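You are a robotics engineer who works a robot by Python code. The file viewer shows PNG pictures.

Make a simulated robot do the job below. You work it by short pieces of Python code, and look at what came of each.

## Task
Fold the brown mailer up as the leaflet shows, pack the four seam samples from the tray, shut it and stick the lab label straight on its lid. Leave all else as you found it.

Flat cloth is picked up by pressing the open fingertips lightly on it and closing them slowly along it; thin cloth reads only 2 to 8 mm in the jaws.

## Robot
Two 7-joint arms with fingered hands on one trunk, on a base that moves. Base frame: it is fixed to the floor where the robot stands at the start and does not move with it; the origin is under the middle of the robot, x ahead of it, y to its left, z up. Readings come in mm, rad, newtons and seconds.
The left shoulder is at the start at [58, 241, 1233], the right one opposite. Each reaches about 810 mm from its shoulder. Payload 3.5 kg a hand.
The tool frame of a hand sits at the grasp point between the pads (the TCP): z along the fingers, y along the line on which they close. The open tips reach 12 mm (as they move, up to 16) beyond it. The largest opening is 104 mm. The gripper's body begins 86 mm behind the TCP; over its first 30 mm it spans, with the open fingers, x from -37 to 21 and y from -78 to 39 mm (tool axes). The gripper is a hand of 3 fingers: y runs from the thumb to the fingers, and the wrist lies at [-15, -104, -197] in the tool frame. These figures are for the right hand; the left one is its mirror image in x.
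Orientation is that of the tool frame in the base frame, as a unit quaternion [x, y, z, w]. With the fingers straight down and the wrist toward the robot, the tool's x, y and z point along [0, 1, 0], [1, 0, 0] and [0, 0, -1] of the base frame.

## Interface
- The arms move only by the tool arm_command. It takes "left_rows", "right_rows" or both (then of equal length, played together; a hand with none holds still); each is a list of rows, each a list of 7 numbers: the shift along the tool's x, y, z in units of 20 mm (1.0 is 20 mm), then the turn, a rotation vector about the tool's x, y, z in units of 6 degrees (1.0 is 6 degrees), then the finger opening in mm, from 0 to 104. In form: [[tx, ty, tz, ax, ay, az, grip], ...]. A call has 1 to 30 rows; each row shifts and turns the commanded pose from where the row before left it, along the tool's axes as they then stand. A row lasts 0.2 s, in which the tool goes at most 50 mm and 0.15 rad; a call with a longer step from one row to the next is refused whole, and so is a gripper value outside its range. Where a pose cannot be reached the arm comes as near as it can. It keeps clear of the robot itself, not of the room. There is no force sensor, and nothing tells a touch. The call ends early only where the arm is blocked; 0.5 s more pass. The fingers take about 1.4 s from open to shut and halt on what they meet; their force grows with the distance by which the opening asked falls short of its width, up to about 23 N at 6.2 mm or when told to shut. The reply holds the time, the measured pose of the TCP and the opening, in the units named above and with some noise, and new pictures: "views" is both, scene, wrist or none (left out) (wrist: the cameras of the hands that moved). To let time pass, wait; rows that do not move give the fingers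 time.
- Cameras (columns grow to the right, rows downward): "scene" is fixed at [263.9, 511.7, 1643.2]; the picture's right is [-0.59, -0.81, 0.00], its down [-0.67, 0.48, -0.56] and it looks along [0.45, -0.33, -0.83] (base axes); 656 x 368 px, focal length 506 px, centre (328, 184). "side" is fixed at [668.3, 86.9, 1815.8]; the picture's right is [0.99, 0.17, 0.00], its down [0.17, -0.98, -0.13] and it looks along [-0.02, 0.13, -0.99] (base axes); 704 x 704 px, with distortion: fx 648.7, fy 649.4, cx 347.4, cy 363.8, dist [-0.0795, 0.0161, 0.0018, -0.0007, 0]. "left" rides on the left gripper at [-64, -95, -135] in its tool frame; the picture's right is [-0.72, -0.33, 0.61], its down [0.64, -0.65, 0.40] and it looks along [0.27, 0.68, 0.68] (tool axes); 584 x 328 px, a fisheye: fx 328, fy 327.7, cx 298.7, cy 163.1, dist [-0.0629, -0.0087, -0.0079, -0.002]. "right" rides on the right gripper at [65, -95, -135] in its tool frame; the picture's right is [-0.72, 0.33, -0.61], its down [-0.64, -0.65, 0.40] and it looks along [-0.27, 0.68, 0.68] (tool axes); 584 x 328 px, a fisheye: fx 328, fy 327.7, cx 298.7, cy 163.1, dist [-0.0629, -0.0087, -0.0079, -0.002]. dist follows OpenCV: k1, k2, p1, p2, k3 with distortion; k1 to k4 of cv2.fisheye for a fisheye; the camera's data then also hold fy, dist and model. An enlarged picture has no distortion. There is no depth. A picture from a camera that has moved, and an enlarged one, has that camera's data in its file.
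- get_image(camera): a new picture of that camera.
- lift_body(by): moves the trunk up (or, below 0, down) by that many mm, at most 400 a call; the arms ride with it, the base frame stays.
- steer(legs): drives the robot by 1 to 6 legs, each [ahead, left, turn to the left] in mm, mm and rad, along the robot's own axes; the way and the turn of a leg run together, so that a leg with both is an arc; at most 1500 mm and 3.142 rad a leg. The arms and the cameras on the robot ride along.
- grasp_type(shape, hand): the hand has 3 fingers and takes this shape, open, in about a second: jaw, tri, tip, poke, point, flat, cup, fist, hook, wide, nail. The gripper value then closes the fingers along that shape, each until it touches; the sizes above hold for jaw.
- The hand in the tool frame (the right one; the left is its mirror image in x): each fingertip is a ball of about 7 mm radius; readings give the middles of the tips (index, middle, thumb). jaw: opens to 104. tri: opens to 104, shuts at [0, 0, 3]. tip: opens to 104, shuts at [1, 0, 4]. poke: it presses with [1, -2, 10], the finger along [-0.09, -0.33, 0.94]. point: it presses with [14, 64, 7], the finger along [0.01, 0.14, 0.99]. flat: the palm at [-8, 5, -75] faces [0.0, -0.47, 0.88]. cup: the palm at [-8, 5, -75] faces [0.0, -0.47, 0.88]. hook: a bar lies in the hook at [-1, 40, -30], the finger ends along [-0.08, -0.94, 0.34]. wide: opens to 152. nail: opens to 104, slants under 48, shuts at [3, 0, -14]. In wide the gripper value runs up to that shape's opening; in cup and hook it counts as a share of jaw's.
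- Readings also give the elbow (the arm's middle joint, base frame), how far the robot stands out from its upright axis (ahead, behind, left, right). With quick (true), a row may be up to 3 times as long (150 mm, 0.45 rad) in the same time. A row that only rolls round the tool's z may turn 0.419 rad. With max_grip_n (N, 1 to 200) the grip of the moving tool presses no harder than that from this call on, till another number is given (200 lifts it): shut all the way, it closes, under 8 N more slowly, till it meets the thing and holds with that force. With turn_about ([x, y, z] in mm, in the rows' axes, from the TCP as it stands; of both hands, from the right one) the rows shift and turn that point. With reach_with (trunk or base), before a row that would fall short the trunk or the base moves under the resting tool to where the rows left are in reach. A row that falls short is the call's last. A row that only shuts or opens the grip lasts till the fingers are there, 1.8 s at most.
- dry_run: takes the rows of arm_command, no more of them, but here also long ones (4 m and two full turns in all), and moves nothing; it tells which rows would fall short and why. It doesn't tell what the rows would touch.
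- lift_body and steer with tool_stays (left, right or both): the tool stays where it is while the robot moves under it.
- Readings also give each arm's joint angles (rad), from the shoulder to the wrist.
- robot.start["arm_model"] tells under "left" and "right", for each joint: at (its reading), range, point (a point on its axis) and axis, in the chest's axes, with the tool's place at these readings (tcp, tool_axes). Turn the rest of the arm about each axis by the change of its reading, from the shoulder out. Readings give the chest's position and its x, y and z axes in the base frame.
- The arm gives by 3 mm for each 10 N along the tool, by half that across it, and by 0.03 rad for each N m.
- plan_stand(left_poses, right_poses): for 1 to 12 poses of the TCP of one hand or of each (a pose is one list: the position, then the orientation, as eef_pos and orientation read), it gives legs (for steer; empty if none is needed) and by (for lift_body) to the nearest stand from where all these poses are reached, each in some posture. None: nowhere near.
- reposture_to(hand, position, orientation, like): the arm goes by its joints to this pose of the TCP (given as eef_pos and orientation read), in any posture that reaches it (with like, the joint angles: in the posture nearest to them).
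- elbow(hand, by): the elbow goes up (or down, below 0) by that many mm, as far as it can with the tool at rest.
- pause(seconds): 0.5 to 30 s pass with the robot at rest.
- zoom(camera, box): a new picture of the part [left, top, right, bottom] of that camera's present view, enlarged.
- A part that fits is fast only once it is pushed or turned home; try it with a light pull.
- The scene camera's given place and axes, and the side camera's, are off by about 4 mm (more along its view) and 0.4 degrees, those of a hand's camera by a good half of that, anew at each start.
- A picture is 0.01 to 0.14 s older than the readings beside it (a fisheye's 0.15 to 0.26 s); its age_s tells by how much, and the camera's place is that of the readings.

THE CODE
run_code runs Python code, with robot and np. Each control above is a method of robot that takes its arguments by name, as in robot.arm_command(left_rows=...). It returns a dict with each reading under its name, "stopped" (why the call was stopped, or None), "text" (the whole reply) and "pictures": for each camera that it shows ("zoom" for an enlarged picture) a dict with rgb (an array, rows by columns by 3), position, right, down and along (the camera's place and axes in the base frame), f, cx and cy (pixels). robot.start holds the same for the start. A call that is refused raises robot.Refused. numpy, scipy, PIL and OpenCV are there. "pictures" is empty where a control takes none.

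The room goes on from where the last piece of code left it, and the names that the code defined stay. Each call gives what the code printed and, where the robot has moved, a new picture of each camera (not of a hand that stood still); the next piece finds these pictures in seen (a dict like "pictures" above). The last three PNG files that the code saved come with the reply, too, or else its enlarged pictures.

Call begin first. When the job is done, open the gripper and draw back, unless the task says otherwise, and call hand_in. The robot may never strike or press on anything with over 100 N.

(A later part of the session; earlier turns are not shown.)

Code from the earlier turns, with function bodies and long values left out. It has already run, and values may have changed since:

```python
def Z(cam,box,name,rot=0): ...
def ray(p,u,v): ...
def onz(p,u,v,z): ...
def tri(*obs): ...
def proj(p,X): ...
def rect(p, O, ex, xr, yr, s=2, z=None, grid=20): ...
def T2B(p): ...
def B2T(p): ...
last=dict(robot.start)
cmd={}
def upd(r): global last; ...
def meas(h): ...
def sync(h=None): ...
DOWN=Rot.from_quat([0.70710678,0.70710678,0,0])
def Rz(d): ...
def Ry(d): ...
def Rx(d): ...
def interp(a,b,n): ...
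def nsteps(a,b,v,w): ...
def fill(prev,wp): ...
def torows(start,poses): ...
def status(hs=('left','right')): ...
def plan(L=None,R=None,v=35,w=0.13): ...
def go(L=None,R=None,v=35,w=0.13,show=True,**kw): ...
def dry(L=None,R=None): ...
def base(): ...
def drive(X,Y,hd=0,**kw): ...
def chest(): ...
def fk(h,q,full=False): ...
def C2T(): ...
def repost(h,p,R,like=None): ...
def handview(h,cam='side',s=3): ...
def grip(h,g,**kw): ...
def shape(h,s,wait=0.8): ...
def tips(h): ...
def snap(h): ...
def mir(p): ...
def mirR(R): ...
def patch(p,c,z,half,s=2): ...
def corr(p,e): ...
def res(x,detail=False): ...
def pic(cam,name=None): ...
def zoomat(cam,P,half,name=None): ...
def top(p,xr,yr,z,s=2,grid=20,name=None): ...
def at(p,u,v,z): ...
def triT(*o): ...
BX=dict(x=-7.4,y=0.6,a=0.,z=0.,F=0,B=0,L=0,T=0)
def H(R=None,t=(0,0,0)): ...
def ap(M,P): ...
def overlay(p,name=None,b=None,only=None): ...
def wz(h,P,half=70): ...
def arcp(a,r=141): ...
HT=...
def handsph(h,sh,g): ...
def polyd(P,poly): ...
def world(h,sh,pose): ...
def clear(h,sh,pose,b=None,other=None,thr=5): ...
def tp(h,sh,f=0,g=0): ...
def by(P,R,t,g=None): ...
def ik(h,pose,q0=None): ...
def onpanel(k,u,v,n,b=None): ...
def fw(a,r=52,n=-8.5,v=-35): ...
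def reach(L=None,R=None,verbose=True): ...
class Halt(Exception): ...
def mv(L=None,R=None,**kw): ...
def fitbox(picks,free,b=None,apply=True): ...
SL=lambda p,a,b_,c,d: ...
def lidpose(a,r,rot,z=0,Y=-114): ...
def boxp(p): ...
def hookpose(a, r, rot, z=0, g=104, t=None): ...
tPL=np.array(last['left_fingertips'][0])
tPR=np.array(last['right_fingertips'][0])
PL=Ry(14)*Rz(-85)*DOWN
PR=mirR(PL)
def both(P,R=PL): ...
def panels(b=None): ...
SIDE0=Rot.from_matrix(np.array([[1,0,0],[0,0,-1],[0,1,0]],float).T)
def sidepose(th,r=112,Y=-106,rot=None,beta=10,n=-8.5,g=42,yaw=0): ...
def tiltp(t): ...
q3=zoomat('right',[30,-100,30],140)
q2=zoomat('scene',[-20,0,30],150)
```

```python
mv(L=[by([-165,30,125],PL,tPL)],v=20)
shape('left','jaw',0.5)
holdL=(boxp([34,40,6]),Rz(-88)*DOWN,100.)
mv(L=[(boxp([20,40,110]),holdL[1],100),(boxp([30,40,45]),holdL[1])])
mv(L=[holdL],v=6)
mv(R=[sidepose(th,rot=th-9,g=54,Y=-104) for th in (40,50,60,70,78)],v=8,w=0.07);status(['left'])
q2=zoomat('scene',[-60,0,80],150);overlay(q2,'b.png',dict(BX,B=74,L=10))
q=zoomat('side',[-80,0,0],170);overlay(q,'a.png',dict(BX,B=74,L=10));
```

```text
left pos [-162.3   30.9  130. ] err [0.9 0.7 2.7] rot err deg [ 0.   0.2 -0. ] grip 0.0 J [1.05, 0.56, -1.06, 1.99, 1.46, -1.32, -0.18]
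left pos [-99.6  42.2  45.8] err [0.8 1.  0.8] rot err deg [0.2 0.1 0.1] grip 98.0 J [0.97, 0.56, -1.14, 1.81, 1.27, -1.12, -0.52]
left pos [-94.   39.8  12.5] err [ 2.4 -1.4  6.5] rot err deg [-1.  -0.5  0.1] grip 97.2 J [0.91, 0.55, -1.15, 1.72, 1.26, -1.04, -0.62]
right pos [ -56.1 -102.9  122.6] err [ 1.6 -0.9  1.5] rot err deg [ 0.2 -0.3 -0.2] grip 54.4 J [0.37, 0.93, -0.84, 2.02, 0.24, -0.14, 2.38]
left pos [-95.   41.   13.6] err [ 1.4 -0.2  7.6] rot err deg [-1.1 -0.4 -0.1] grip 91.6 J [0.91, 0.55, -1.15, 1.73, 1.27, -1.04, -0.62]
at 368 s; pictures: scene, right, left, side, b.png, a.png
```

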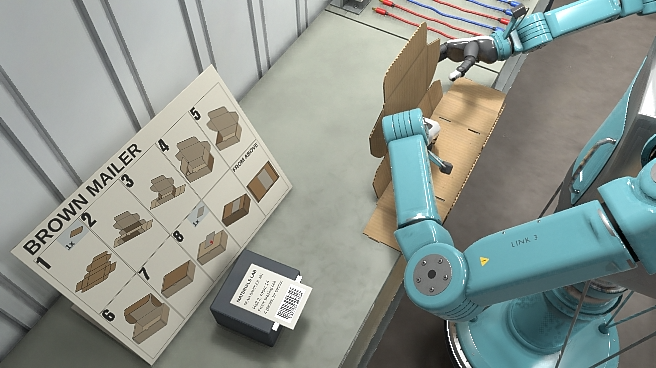

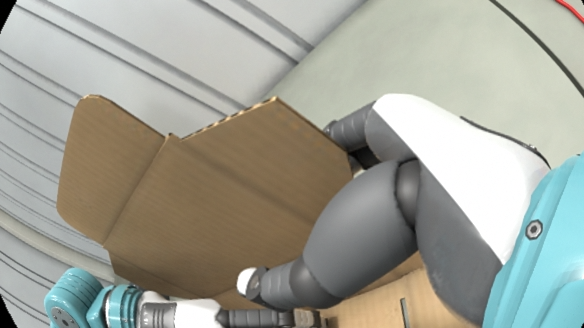

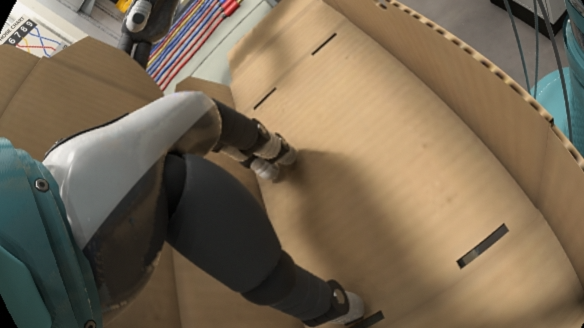

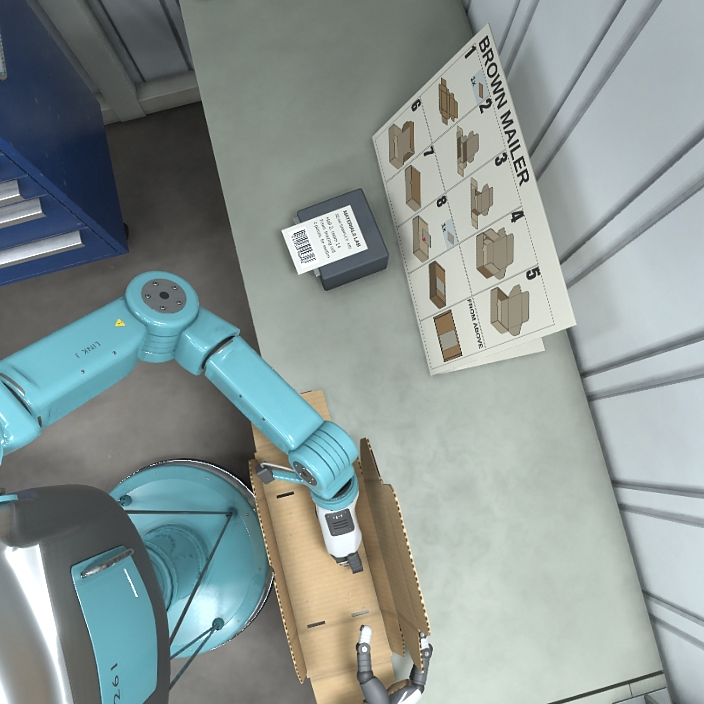

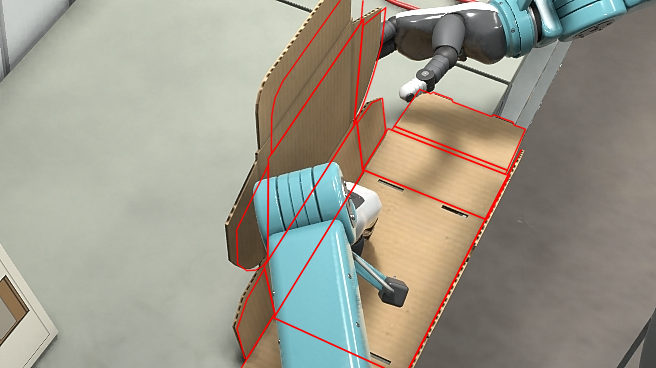

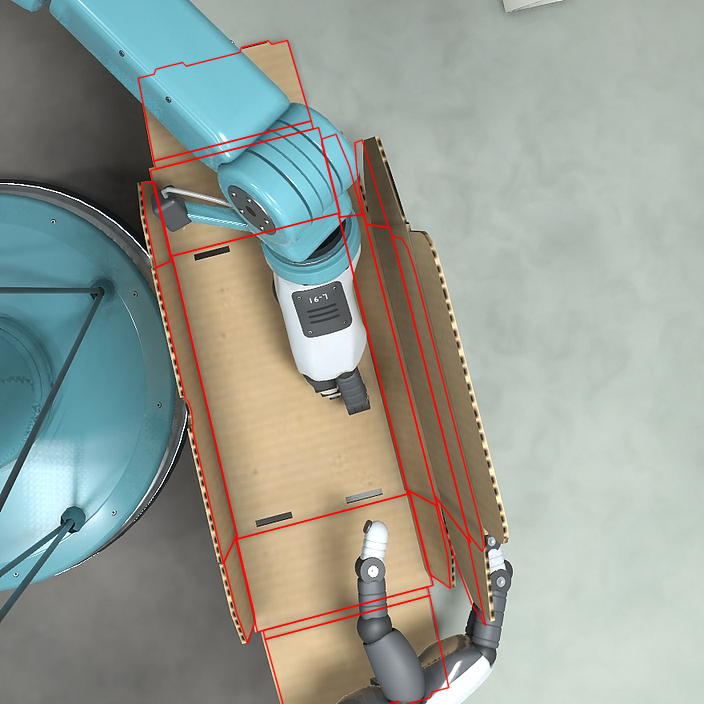

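```python
mv(R=[sidepose(th,rot=th-9,g=54,Y=-104) for th in (60,50,40)],v=10,w=0.08)
mv(R=[sidepose(42,rot=31,g=54,Y=-200)],v=20)
PU=Ry(-20)*Rz(-95)*DOWN
tm=np.array([5.5,0,3])
mv(L=[(boxp([25,40,110]),holdL[1],104),by([-225,30,110],PU,tm),by([-220,0,14],PU,tm)],v=25)
mv(L=[by([-180,0,14],PU,tm)],v=6)
mv(L=[by([-195,0,14],PU,tm),by([-205,40,130],PU,tm),([-130,250,170],Rz(-70)*DOWN)],v=25)
q=zoomat('side',[-60,0,0],170);overlay(q,'a.png',dict(BX,x=-105,B=48,L=2));
```

```text
right pos [  16.7 -102.9   93.8] err [ 1.6 -0.8  2. ] rot err deg [ 0.1 -0.3 -0. ] grip 54.4 J [1.41, 0.87, -1.82, 1.68, 1.82, -0.26, 1.81]
right pos [  13.9 -197.2   96. ] err [1.1 0.9 1. ] rot err deg [ 0.1 -0.4 -0.3] grip 54.4 J [1.18, 1.06, -1.51, 1.6, 2.14, -0.49, 1.32]
left hand would fall short: row 2 (row 2: joint 4 at its end (1 is at the shoulder); short by 10.0 mm and 0.035 rad; another posture of the arm reaches the last pose; with reach_with the robot looks for a place from which the rows are in reach)
Traceback (most recent call last):
  File "code53", line 6, in <module>
    mv(L=[(boxp([25,40,110]),holdL[1],104),by([-225,30,110],PU,tm),by([-220,0,14],PU,tm)],v=25)
    ~~^^^^^^^^^^^^^^^^^^^^^^^^^^^^^^^^^^^^^^^^^^^^^^^^^^^^^^^^^^^^^^^^^^^^^^^^^^^^^^^^^^^^^^^^^
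  File "code32", line 19, in mv
    if not reach(L,R): raise Halt('not in reach')
                       ^^^^^^^^^^^^^^^^^^^^^^^^^^
Halt: not in reach
at 377 s; pictures: scene, right, side
```

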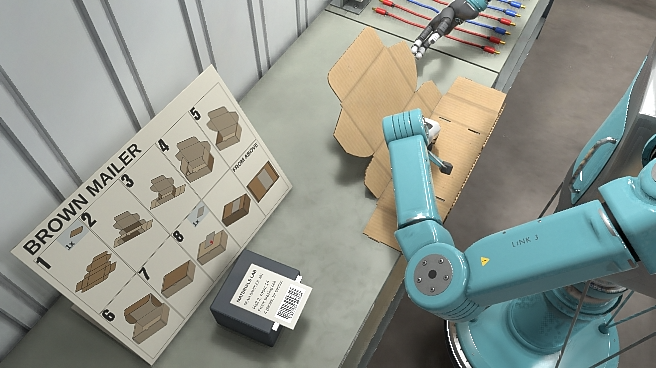

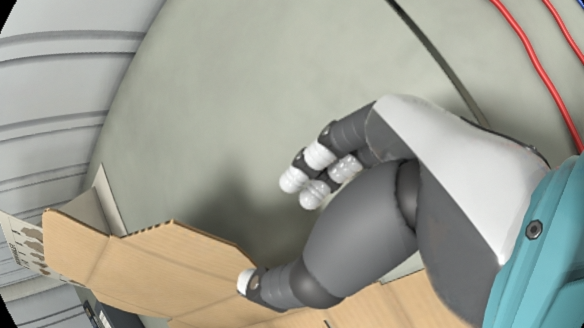

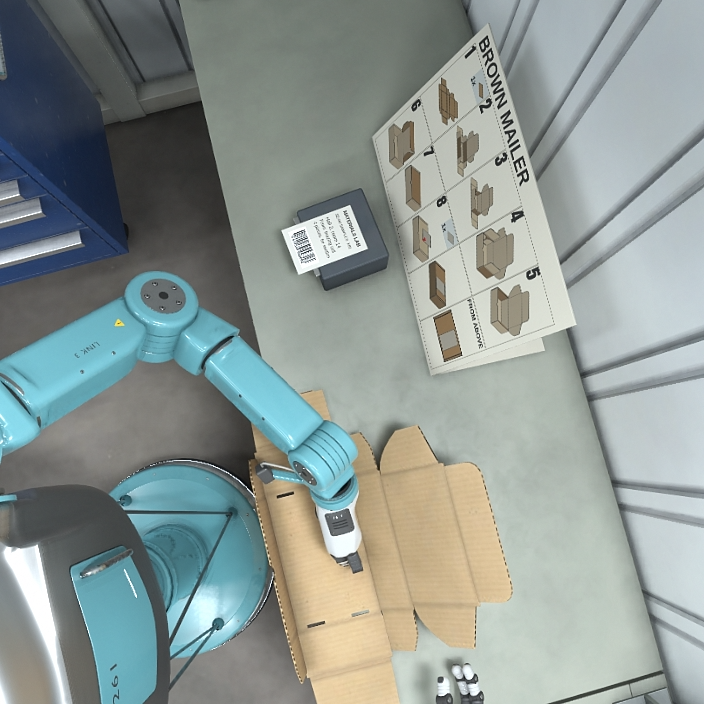

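```python
PU=Ry(-12)*Rz(-95)*DOWN
mv(L=[(boxp([20,30,100]),holdL[1],104),by([-222,0,88],PU,tm),by([-220,0,14],PU,tm)],v=25)
mv(L=[by([-180,0,14],PU,tm)],v=6)
mv(L=[by([-200,0,14],PU,tm),by([-200,0,95],PU,tm),([-130,250,170],Rz(-70)*DOWN)],v=25)
q=zoomat('side',[-60,0,0],170);overlay(q,'a.png',dict(BX,x=-105,B=45,L=2));
```

```text
left pos [-225.1    1.6   17.2] err [0.9 1.1 1.4] rot err deg [0.3 0.1 0. ] grip 103.3 J [0.77, 0.57, -1.36, 2.22, 0.67, -1.09, -0.23]
left pos [-185.1    0.2   17. ] err [ 0.9 -0.3  1.2] rot err deg [0.3 0.1 0. ] grip 103.4 J [0.86, 0.56, -1.34, 2.11, 0.8, -1.03, -0.31]
left pos [-128.   251.2  170.4] err [2.  1.2 0.4] rot err deg [-0.  -0.1 -0.1] grip 103.4 J [0.94, 1.34, -0.84, 2.18, 1.73, -1.06, -0.52]
at 388 s; pictures: scene, left, side, a.png
```

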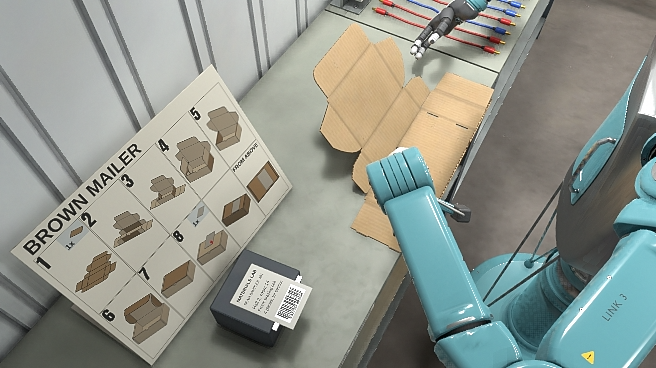

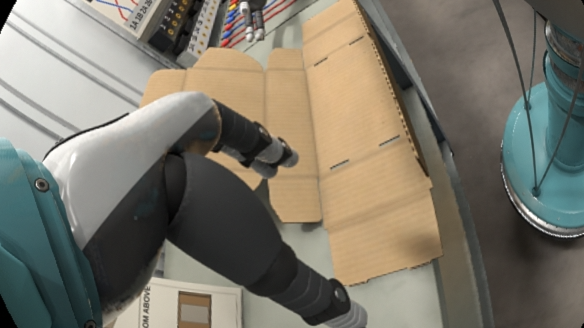

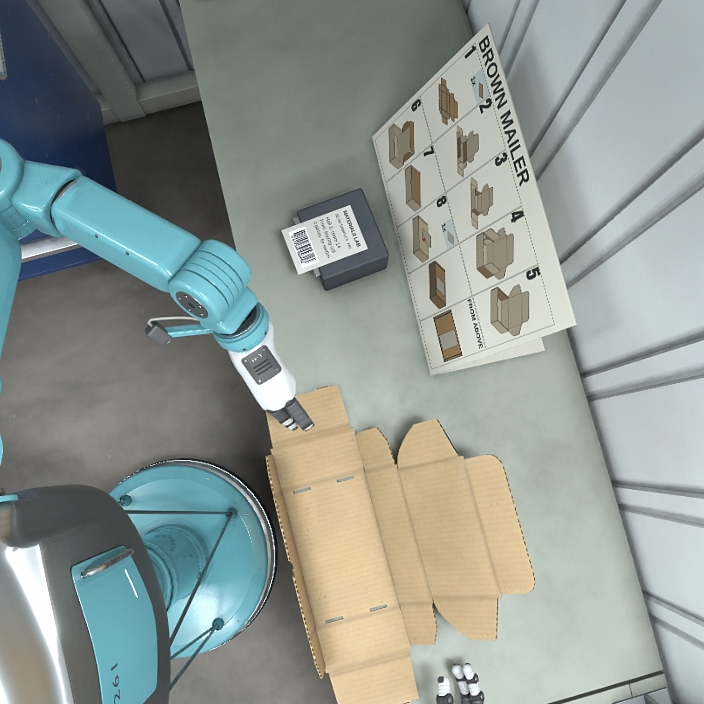

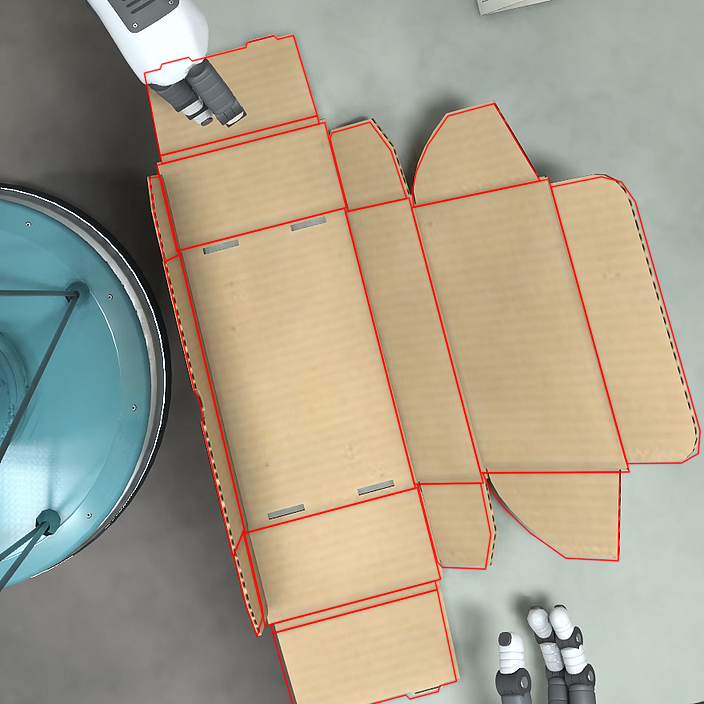

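```python
BX.update(x=-105,B=44,L=3)
fitbox(SL(q,(221,247),(309,224),(286,512),(376,488)),['x','y','a'])
def mind(h,sh,pose,b,keys):
    P,r,N=world(h,sh,pose);pn=panels(b)
    return min((polyd(ap(np.linalg.inv(pn[k][0]),P),pn[k][1])-r-.8).min() for k in keys)
bb=dict(BX,B=124,L=10);out=[]
for X in (-25,-15,-5):
  for Y in (70,90,110,130):
    for lean in (10,18,25):
        ps=(boxp([X,Y,13]),Ry(-lean)*Rz(-92)*DOWN,100.)
        out.append((X,Y,lean,round(mind('left','jaw',ps,bb,['B','L','T','LFl','BEl']),1),round(mind('left','jaw',ps,bb,['F','FEl']),1)))
print([o for o in out if min(o[3:])>3])
q_=None
for th,rot in ((60,51),(80,70),(100,88),(115,100),(128,110)):
    ps=sidepose(th,rot=rot,g=54,Y=-104);b=dict(BX,B=th-4,L=10);q_,e=ik('right',ps,q_)
    print(th,ps[0],clear('right','jaw',ps,b,thr=15),np.round(q_,1),round(e,1))
```

```text
{'x': -102.9, 'y': 1.9, 'a': 0.3} res [ 0. -0. -0.  0.  0.  0. -0.  0.]
[]
60 [   7.3 -100.8  113.3] L-M3 6.7; LFr-M3 4.8 [ 0.8  0.9 -1.1  1.8  1.1 -0.3  1.9] 0.2
80 [ -33.6 -101.   121.7] L-M3 6.5; LFr-M3 4.7 [ 0.4  0.9 -0.8  1.9  0.8 -0.2  1.8] 0.1
100 [ -74.9 -101.2  116.1] L-M3 6.2; LFr-M3 4.3 [ 0.2  0.8 -0.7  1.9  0.6  0.2  1.6] 0.0
115 [-103.6 -101.4  103.4] L-M3 5.8; LFr-M3 3.8 [ 0.1  0.8 -0.7  1.8  0.5  0.4  1.5] 0.0
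128 [-125.4 -101.5   87. ] F-T2 1.3; L-M3 5.3; FEr-T2 -0.9; LFr-M3 3.2 [ 0.1  0.7 -0.8  1.7  0.4  0.7  1.4] 0.0
at 388 s; pictures: none, as the robot has not moved
```

```python
for sh,g,z in (('jaw',100.,13),('wide',152.,-4)):
  out=[]
  for X in (-30,-20,-10,0):
    for Y in (110,130,150,170):
      for lean in (5,12,18,25):
       for yaw in (-92,-80,-68):
        ps=(boxp([X,Y,z]),Ry(-lean)*Rz(yaw)*DOWN,g)
        out.append((X,Y,lean,yaw,float(round(mind('left',sh,ps,bb,['B','L','T','LFl','BEl']),1)),float(round(mind('left',sh,ps,bb,['F','FEl']),1))))
  print(sh,sorted(out,key=lambda o:-min(o[4:]))[:6],[o for o in sorted(out,key=lambda o:-min(o[4:])) if o[1]<=150][:4])
```

```text
jaw [(-30, 170, 25, -68, 11.8, 12.1), (-20, 170, 25, -80, 8.0, 12.8), (-30, 150, 25, -68, 11.8, 7.6), (-20, 150, 25, -80, 6.9, 12.1), (-20, 130, 25, -80, 5.7, 6.0), (-30, 170, 18, -80, 5.6, 12.0)] [(-30, 150, 25, -68, 11.8, 7.6), (-20, 150, 25, -80, 6.9, 12.1), (-20, 130, 25, -80, 5.7, 6.0), (-20, 150, 25, -68, 4.6, 8.8)]
wide [(-20, 170, 18, -80, 10.2, 11.0), (-30, 170, 12, -80, 9.6, 11.7), (-10, 170, 25, -80, 12.6, 9.0), (-30, 170, 18, -68, 14.8, 8.3), (-30, 170, 12, -68, 7.8, 16.1), (-20, 150, 18, -80, 7.8, 9.8)] [(-20, 150, 18, -80, 7.8, 9.8), (-30, 150, 12, -68, 7.8, 7.7), (-20, 150, 18, -68, 7.6, 7.0), (-10, 150, 25, -80, 11.5, 6.3)]
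at 388 s; pictures: none, as the robot has not moved
```

```python
shape('left','wide',0.5)
HW=Ry(-18)*Rz(-80)*DOWN
hold2=(boxp([-20,148,-13]),HW,152.)
mv(L=[(boxp([-25,170,110]),HW,152),(boxp([-20,148,70]),HW),(boxp([-20,148,8]),HW)],v=25)
mv(L=[hold2],v=5);print(tips('left'))
def sidepose(th,r=112,Y=-104,rot=None,beta=10,n=-8,g=42,yaw=0):
    t=np.radians(th);P=boxp([66.7+r*np.cos(t)-n*np.sin(t),Y,0.8+r*np.sin(t)+n*np.cos(t)])
    return by(P,Rz(BX['a'])*Ry(-(th if rot is None else rot))*SIDE0*Rx(-beta)*Ry(yaw),[-2.5,g/2+7.5,4.2],g)
mv(R=[sidepose(38,rot=32,g=40,Y=-190),sidepose(38,rot=32,g=40)],v=15)
mv(R=[sidepose(th,rot=th-10,g=40) for th in (50,60,70,80,90,100)],v=10,w=0.09);status(['left'])
q=zoomat('side',[-80,0,0],170);overlay(q,'a.png',dict(BX,B=97,L=7));
```

```text
left pos [-121.4  149.2    9.4] err [ 2.2 -0.6  1.4] rot err deg [-0.2  0.3  0. ] grip 151.7 J [0.67, 1.0, -1.12, 2.12, 0.9, -0.69, -0.48]
left pos [-122.3  148.5   -5.6] err [ 1.4 -1.3  7.4] rot err deg [ 1.5 -0.   0.4] grip 151.8 J [0.65, 0.97, -1.12, 2.09, 0.85, -0.69, -0.47]
[[-118.6   65.2    9.1]
 [-101.3   68.9   13.9]
 [-140.7  230.6    9.1]]
right pos [  45.4 -102.3   89.9] err [ 0.5 -1.6  1.5] rot err deg [ 0.1 -0.  -0.2] grip 40.1 J [1.34, 0.8, -1.7, 1.53, 1.94, -0.34, 1.63]
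right pos [ -72.6 -101.3  115.8] err [ 2.4 -0.   0.8] rot err deg [ 0.2  0.  -0.1] grip 40.5 J [1.26, 0.91, -2.16, 1.89, 1.65, 0.92, 0.99]
left pos [-121.2  149.3   -6.1] err [ 2.5 -0.5  6.9] rot err deg [ 1.5  0.1 -0.1] grip 151.4 J [0.65, 0.97, -1.13, 2.08, 0.86, -0.69, -0.48]
at 399 s; pictures: scene, right, left, side, a.png
```

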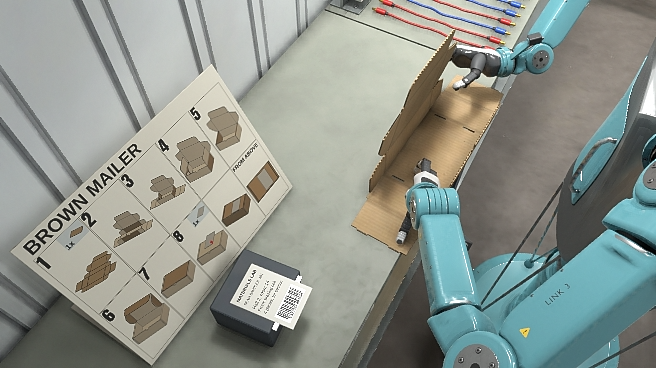

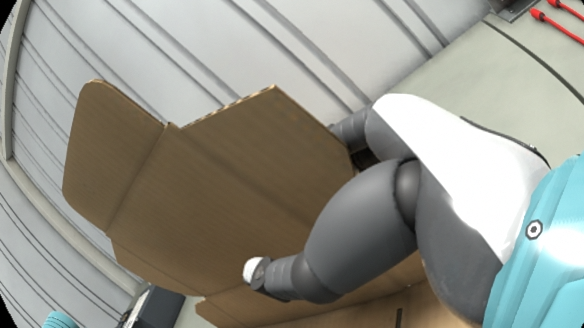

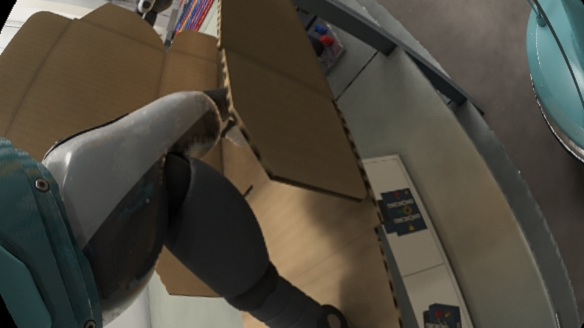

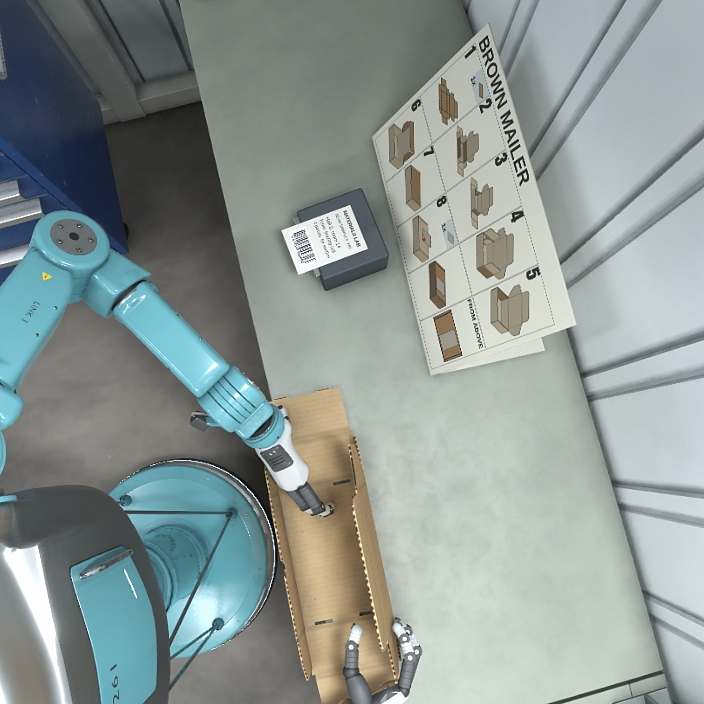

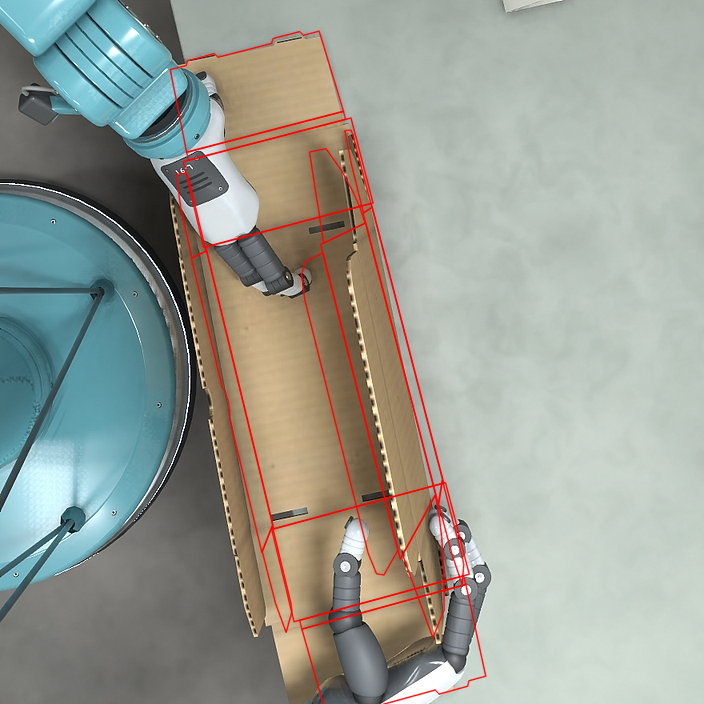

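```python
BX.update(B=93,L=5)
fitbox(SL(q,None,(327,227),(290,514),None)+[(q,'Il',(66.5,-61,.7),(316,35)),(q,'LFr',(58.5,102),(438,642)),(q,'LFl',(58.5,-102),(342,151)),(q,'BEl',(62,-49),(351,135)),(q,'FEr',(62,-49),(255,635))],['x','y','a','B','L','F'])
overlay(q,'a.png');
```

```text
{'x': -115.2, 'y': 1.1, 'a': -2.7, 'B': 87.9, 'L': 8.4, 'F': 85.4} res [-1. -0. -1. -0.  5.  1.  2.  1. -2. -1.  0. -1.  0.  0.]
at 399 s; pictures: a.png
```

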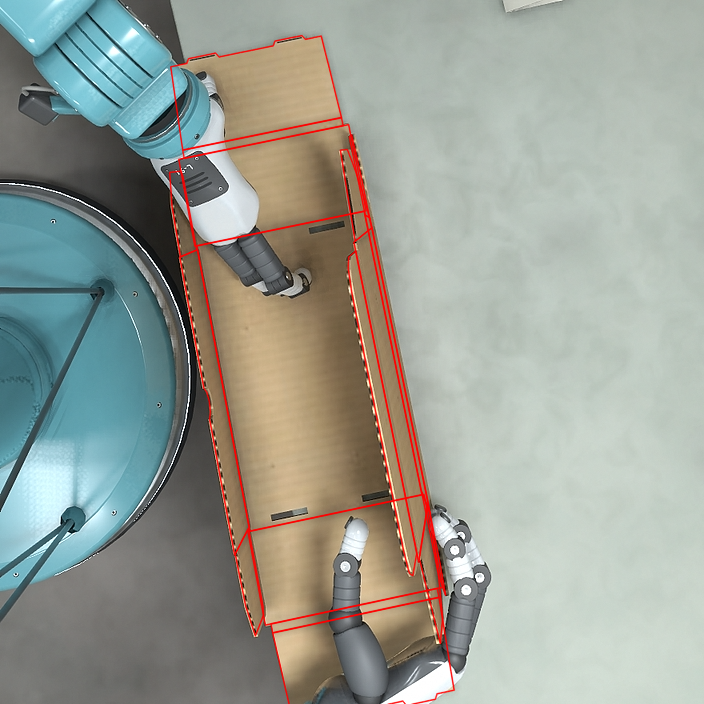

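```python
p=cmd['left'][0]
mv(L=[(p+[0,0,-12],HW*Rx(2))],v=3);print(tips('left'),last['left_fingertips'])
mv(R=[sidepose(th,rot=th-12,g=36) for th in (96,105,114)],v=8,w=0.09);status(['left'])
q=zoomat('side',[-80,0,0],170);overlay(q,'a.png',dict(BX,B=110,L=8));
```

```text
left pos [-120.8  148.8   -8. ] err [ 2.8 -1.  17. ] rot err deg [ 0.2 -0.6 -0.4] grip 151.9 J [0.65, 0.96, -1.12, 2.08, 0.83, -0.7, -0.47]
[[-116.4   64.4    7.4]
 [-100.7   67.8    9.7]
 [-139.   232.5    6.9]] [[-5.1, 84.2, -16.2], [10.9, 83.6, -13.4], [1.6, -85.3, -16.8]]
right pos [-117.  -103.4  104.1] err [ 0.4 -0.8  0.7] rot err deg [ 0.4  0.1 -0.2] grip 35.9 J [1.08, 0.88, -2.14, 1.86, 1.51, 1.16, 0.82]
left pos [-119.6  148.    -6.9] err [ 4.  -1.7 18.1] rot err deg [-0.  -0.5 -0.5] grip 151.9 J [0.65, 0.96, -1.12, 2.08, 0.84, -0.7, -0.47]
at 403 s; pictures: scene, right, side, a.png
```

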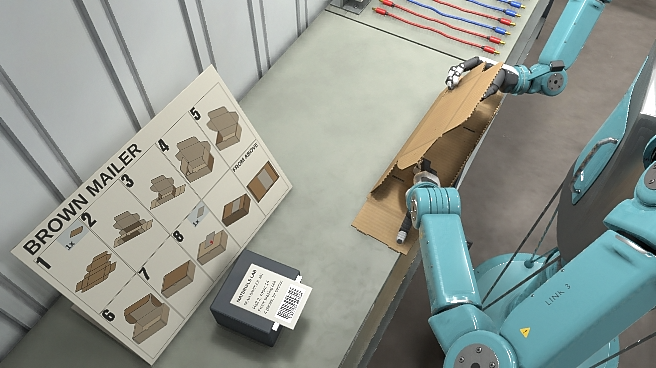

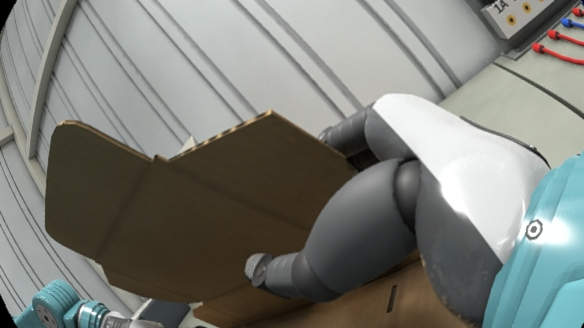

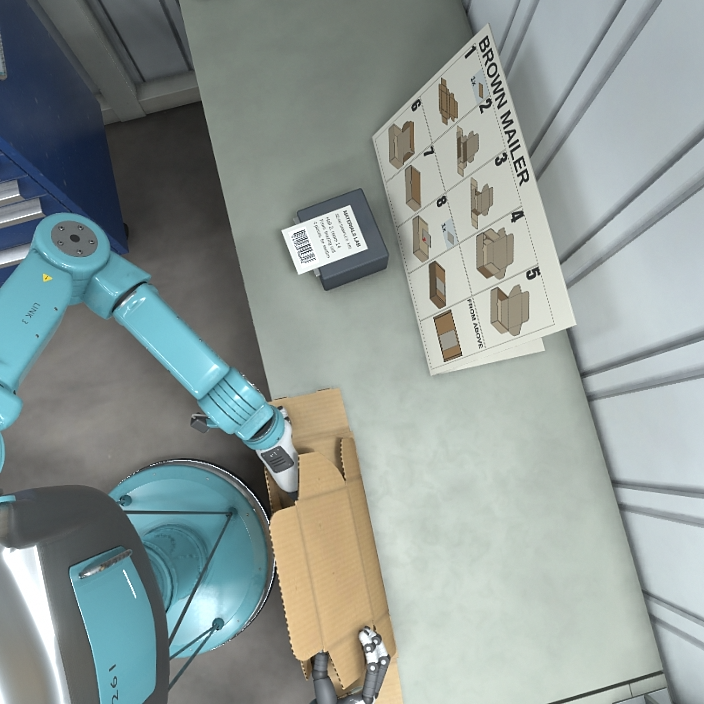

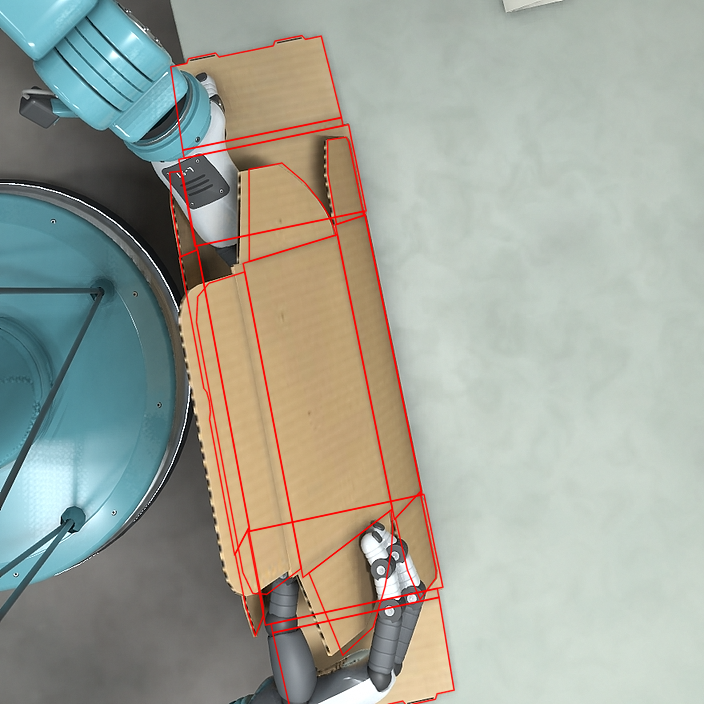

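```python
pl=(*meas('left'),152.)
ps=sidepose(126,rot=108,g=24);print(clear('left','wide',pl,dict(BX,B=122,L=11),thr=10),'|',clear('right','jaw',ps,dict(BX,B=122,L=11),thr=10))
mv(R=[sidepose(114,rot=102,g=24)],v=8);upd(robot.pause(seconds=0.5))
mv(R=[sidepose(120,rot=105,g=24),ps],v=5)
q1=zoomat('side',[-80,0,0],170);overlay(q1,'a.png',dict(BX,B=122,L=11));
mv(R=[sidepose(th,rot=th-12,g=g) for th,g in ((115,30),(105,44),(95,54),(82,60))],v=8,w=0.09)
q=zoomat('side',[-80,0,0],170);overlay(q,'b.png',dict(BX,B=89,L=3));
```

```text
base-I3 -1.3; LFl-palm 6.8; Il-T3 -3.4; table-T3 -1.8 | L-M3 -0.7; LFr-M3 -3.3
right pos [-110.8 -103.1  104.9] err [0.9 0.8 0.2] rot err deg [ 0.3  0.1 -0.3] grip 29.3 J [1.09, 0.88, -2.14, 1.85, 1.52, 1.15, 0.84]
right pos [-132.6 -102.6   93.9] err [-0.1  0.4  1.6] rot err deg [-0.1  0.   0.2] grip 23.1 J [1.02, 0.84, -2.14, 1.78, 1.42, 1.24, 0.79]
right pos [ -64.2 -103.8  126.3] err [ 0.2 -0.8  0.5] rot err deg [-0.  -0.1  0.1] grip 60.4 J [1.37, 1.0, -2.12, 2.08, 2.08, 0.64, 0.9]
at 409 s; pictures: scene, right, side, a.png, b.png
```

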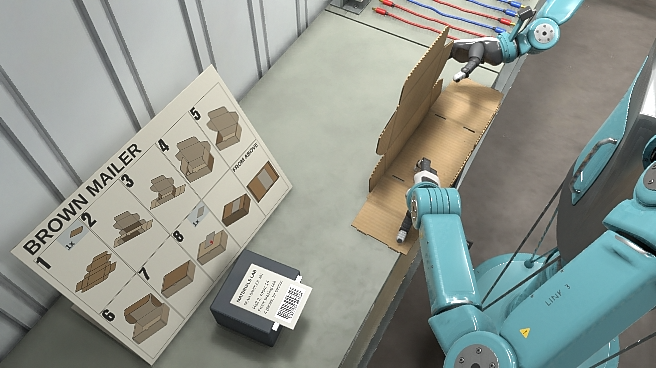

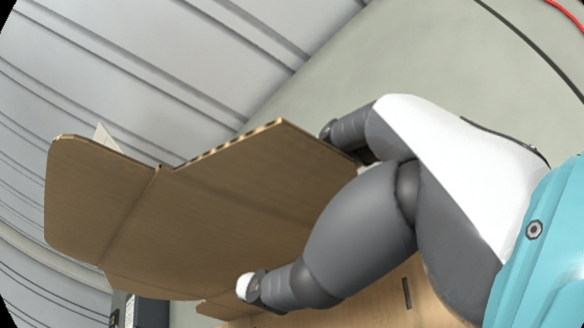

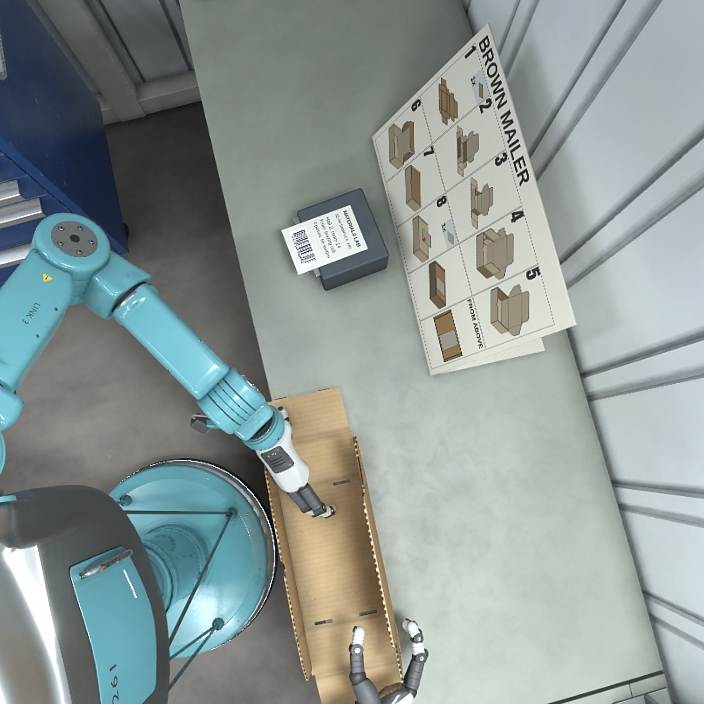

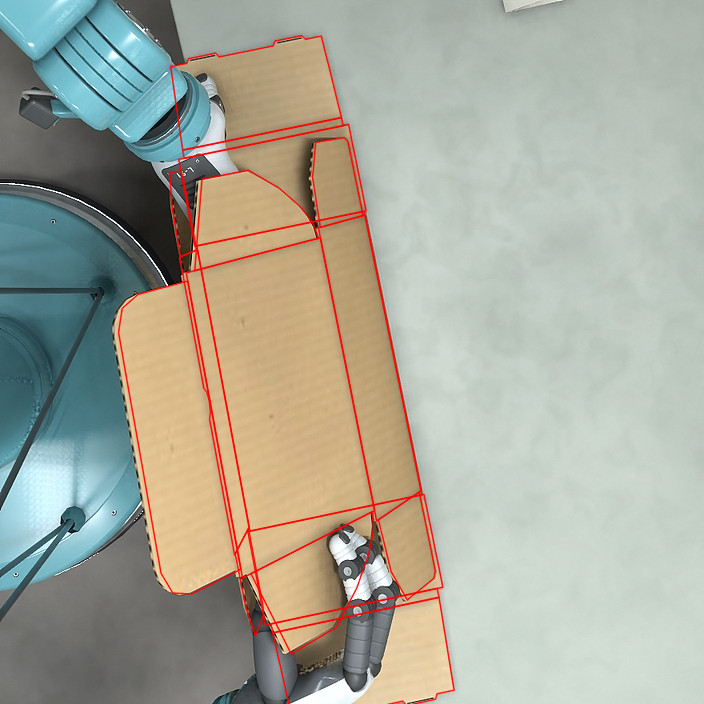

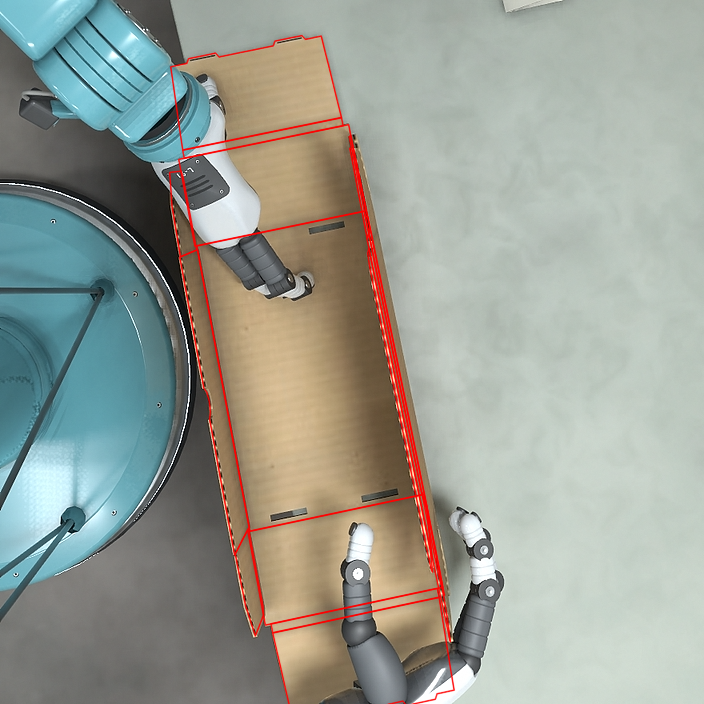

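```python
BX.update(B=86,L=6)
HSR=Ry(-90)*SIDE0
RE=Rz(BX['a'])*Rx(-25)*HSR
mv(R=[sidepose(82,rot=70,g=60,Y=-215),(boxp([0,-240,100]),RE)],v=20)
shape('right','wide',1)
WT={}
for g in (152,140,125,110,90,70,50,30):
    grip('right',g);upd(robot.pause(seconds=0.5));WT[g]=np.array(last['right_fingertips']);print(g,last['right_grip_width'],last['right_fingertips'])
grip('right',152)
q=zoomat('side',[-100,0,0],150)
overlay(q,'a.png');
```

```text
right pos [-126.6 -238.4   99.9] err [-0.1  0.2 -0.1] rot err deg [-0.1  0.1 -0. ] grip 60.5 J [1.44, 1.44, -2.18, 2.01, 0.96, 0.41, 1.36]
152 151.9 [[5.4, 82.9, -13.6], [-11.1, 82.6, -13.6], [-0.8, -84.1, -15.6]]
140 140.6 [[5.6, 75.9, -8.9], [-11.5, 78.6, -7.5], [0.9, -77.0, -8.5]]
125 123.7 [[6.3, 68.2, -2.4], [-11.0, 69.5, -2.3], [-0.6, -70.3, -3.9]]
110 112.2 [[7.3, 61.0, 0.5], [-11.4, 62.1, 3.1], [0.0, -62.4, -0.4]]
90 92.8 [[5.8, 51.9, 4.1], [-11.6, 52.7, 4.4], [-0.3, -52.4, 3.5]]
70 71.3 [[6.5, 41.6, 4.7], [-10.4, 41.5, 3.6], [-0.6, -41.5, 3.6]]
50 49.4 [[5.7, 31.8, 4.0], [-10.3, 32.0, 3.9], [0.6, -33.0, 3.0]]
30 28.4 [[6.1, 21.9, 4.5], [-10.6, 22.0, 4.0], [0.1, -23.3, 2.5]]
at 429 s; pictures: scene, right, side, a.png
```

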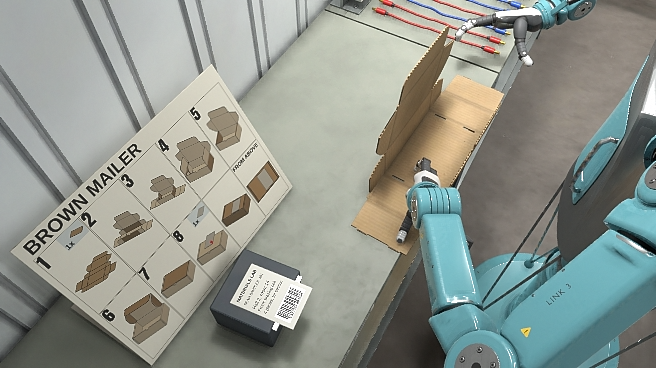

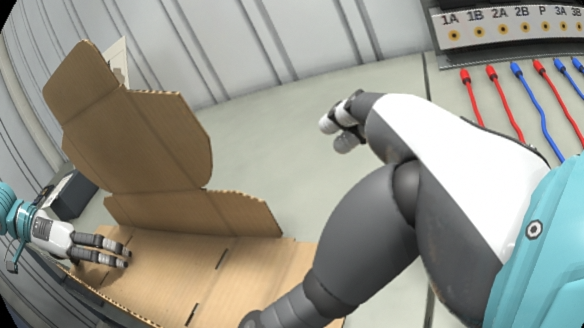

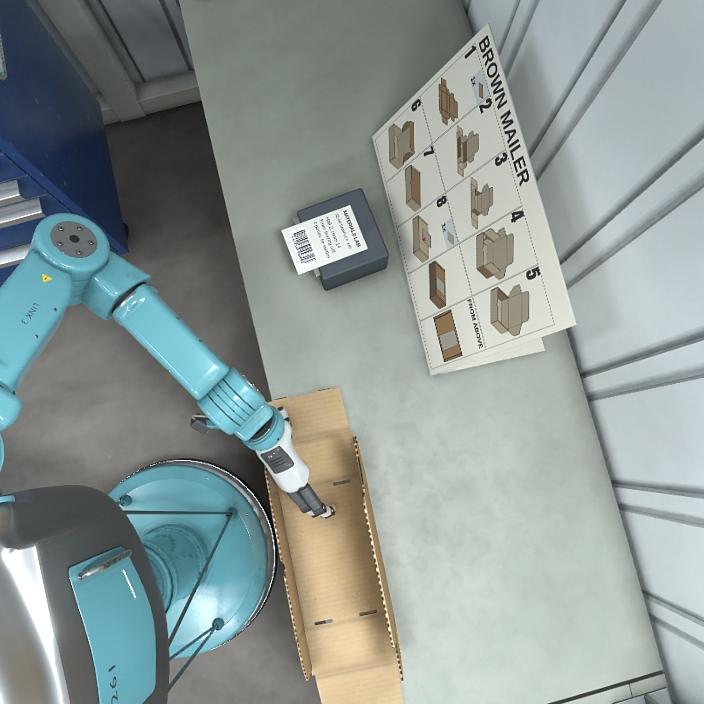

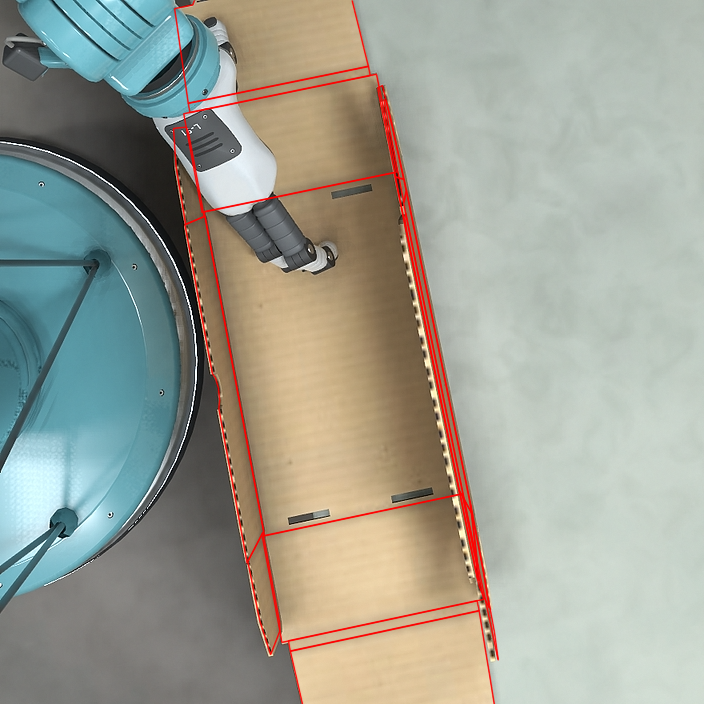

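```python
HT['wide']={**{k:v for k,v in HT['jaw'].items() if k<100},104:HT['jaw'][104],125:([(54,-42),(65,-17),(68.5,-2.4)],[(69,-47),(74,-18),(69.5,-2.3)],[(-44,-53),(-61,-22),(-70,-4)]),152:HT['wide'][152]}
def earpose(side,phi,u,zc=33,gap=0,b=None):
    b=dict(b or BX);b['FE'+side]=b['BE'+side]=phi;sg=1 if side=='l' else -1
    f=onpanel('FE'+side,u,sg*(zc-u*np.sin(np.radians(90-b['F']))*np.sin(np.radians(phi))),-7.8-gap,b)
    k=onpanel('BE'+side,u,-sg*(zc-u*np.sin(np.radians(90-b['B']))*np.sin(np.radians(phi))),-7.8-gap,b)
    g=min(152,np.linalg.norm(f-k)-14.5)
    z=np.interp(g,[90,110,125,140,152],[4,1,-3,-8.3,-14.5])
    R0=Rx(-25)*HSR
    if side=='l': R0=mirR(R0)
    return by((f+k)/2,Rz(b['a'])*R0,[0,0,z],g),b
EP=[(0,58,5),(0,58,0),(15,56,0),(30,52,0),(45,49,0),(60,47,0),(75,46,0),(90,45,0),(105,45,0),(120,45,0)]
q_=None
for phi,u,gap in EP:
    ps,b=earpose('r',phi,u,gap=gap);q_,e=ik('right',ps,q_);print(phi,ps[0],round(ps[2]),clear('right','wide',ps,b,('wide',pl),thr=6),np.round(q_,1),round(e,1))
```

```text
0 [-122.5 -150.3   27.2] 149 FEr-T3 -2.9; BEr-I3 2.1 [ 1.2  1.1 -2.1  1.9  1.6  0.5  0.7] 0.1
0 [-122.7 -154.9   29.7] 139 FEr-T3 -3.9; BEr-I3 -2.7 [ 1.2  1.1 -2.1  1.9  1.6  0.5  0.8] 0.0
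15 [-123.  -161.3   33.6] 110 FEr-T3 -0.8; BEr-I3 -2.4 [ 1.2  1.1 -2.1  1.9  1.5  0.5  0.8] 0.0
30 [-122.8 -156.8   34.9] 85 FEr-T3 0.7; BEr-I3 -1.8 [ 1.2  1.1 -2.1  1.9  1.6  0.5  0.8] 0.0
45 [-122.4 -148.    35. ] 65 FEr-T3 0.6; BEr-I3 -2.2 [ 1.2  1.1 -2.1  1.9  1.6  0.5  0.7] 0.0
60 [-121.9 -138.1   35.1] 50 FEr-T3 0.5; BEr-I3 -2.4 [ 1.2  1.1 -2.1  1.9  1.7  0.5  0.6] 0.0
75 [-121.4 -127.3   35.3] 39 FEr-T3 0.5; BEr-I3 -2.5 [ 1.2  1.1 -2.1  1.9  1.7  0.5  0.6] 0.0
90 [-120.9 -115.7   35.4] 34 FEr-T3 0.5; BEr-I3 -2.5 [ 1.2  1.  -2.1  2.   1.8  0.5  0.5] 0.0
105 [-120.3 -103.8   35.6] 33 FEr-T3 0.4; BEr-I3 -2.4 [ 1.2  1.  -2.1  2.   1.9  0.6  0.5] 0.0
120 [-119.8  -92.2   35.7] 38 FEr-T3 0.1; BEr-I3 -2.0 [ 1.2  1.  -2.1  2.   1.9  0.6  0.4] 0.0
at 429 s; pictures: none, as the robot has not moved
```

```python
def earpose(side,phi,u,zc=33,gap=0,b=None):
    b=dict(b or BX);b['FE'+side]=b['BE'+side]=phi;sg=1 if side=='l' else -1
    f=onpanel('FE'+side,u,sg*(zc-u*np.sin(np.radians(90-b['F']))*np.sin(np.radians(phi))),-7.8-gap,b)
    k=onpanel('BE'+side,u,-sg*(zc-u*np.sin(np.radians(90-b['B']))*np.sin(np.radians(phi))),-7.8-gap,b)
    g=min(152,np.linalg.norm(f-k)-14.5)
    z=np.interp(g,[90,110,125,140,152],[4,1,-3,-8.3,-14.5])
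    R0=Rz(-3*min(1,phi/75))*Rx(-25)*HSR
    if side=='l': R0=mirR(R0)
    return by((f+k)/2,Rz(b['a'])*R0,[0,0,z+1],g),b
p0=earpose('r',0,60,gap=7)[0];print(p0)
mv(R=[(p0[0]+[0,-45,10],p0[1],152),p0],v=12)
W=[earpose('r',ph,np.interp(ph,[0,15,30,45,60,90],[59,56,52,49,47,45]))[0] for ph in (0,6,12,18,24,30,37,45,52,60,68,76,84,92,100,108,115,121)]
mv(R=W[:8],v=5)
q=zoomat('side',[-115,-80,0],110);overlay(q,'a.png',dict(BX,FEr=45,BEr=45))
mv(R=W[8:],v=5)
q1=zoomat('side',[-115,-80,0],110);overlay(q1,'b.png',dict(BX,FEr=121,BEr=121))
mv(R=[(W[-1][0]+[0,-60,5],W[-1][1],W[-1][2])],v=8)
q=zoomat('side',[-115,-80,0],110);overlay(q,'c.png',dict(BX,FEr=87,BEr=87));
```

```text
(array([-122.6, -152. ,   26.9]), Rotation.from_matrix(array([[ 0. ,  1. ,  0. ],
                            [ 0.4, -0. ,  0.9],
                            [ 0.9, -0. , -0.4]])), 152)
right pos [-122.4 -153.4   27.7] err [ 0.2 -1.4  0.8] rot err deg [-0.  -0.   0.1] grip 151.3 J [1.1, 1.1, -2.01, 1.9, 1.54, 0.5, 0.74]
right pos [-121.8 -151.6   35.7] err [ 0.7 -2.6  0.3] rot err deg [-0.  -0.3  0.2] grip 87.8 J [1.08, 1.12, -1.98, 1.95, 1.64, 0.51, 0.64]
right pos [-118.4  -93.8   37.2] err [ 1.6 -1.5  1.1] rot err deg [ 0.1 -0.  -0. ] grip 40.3 J [1.09, 0.98, -1.99, 2.0, 2.01, 0.6, 0.3]
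right pos [-119.6 -153.5   41.8] err [ 0.4 -1.2  0.7] rot err deg [ 0.1 -0.  -0. ] grip 38.5 J [1.11, 1.14, -2.0, 1.98, 1.71, 0.52, 0.59]
at 441 s; pictures: scene, right, side, a.png, b.png, c.png
```

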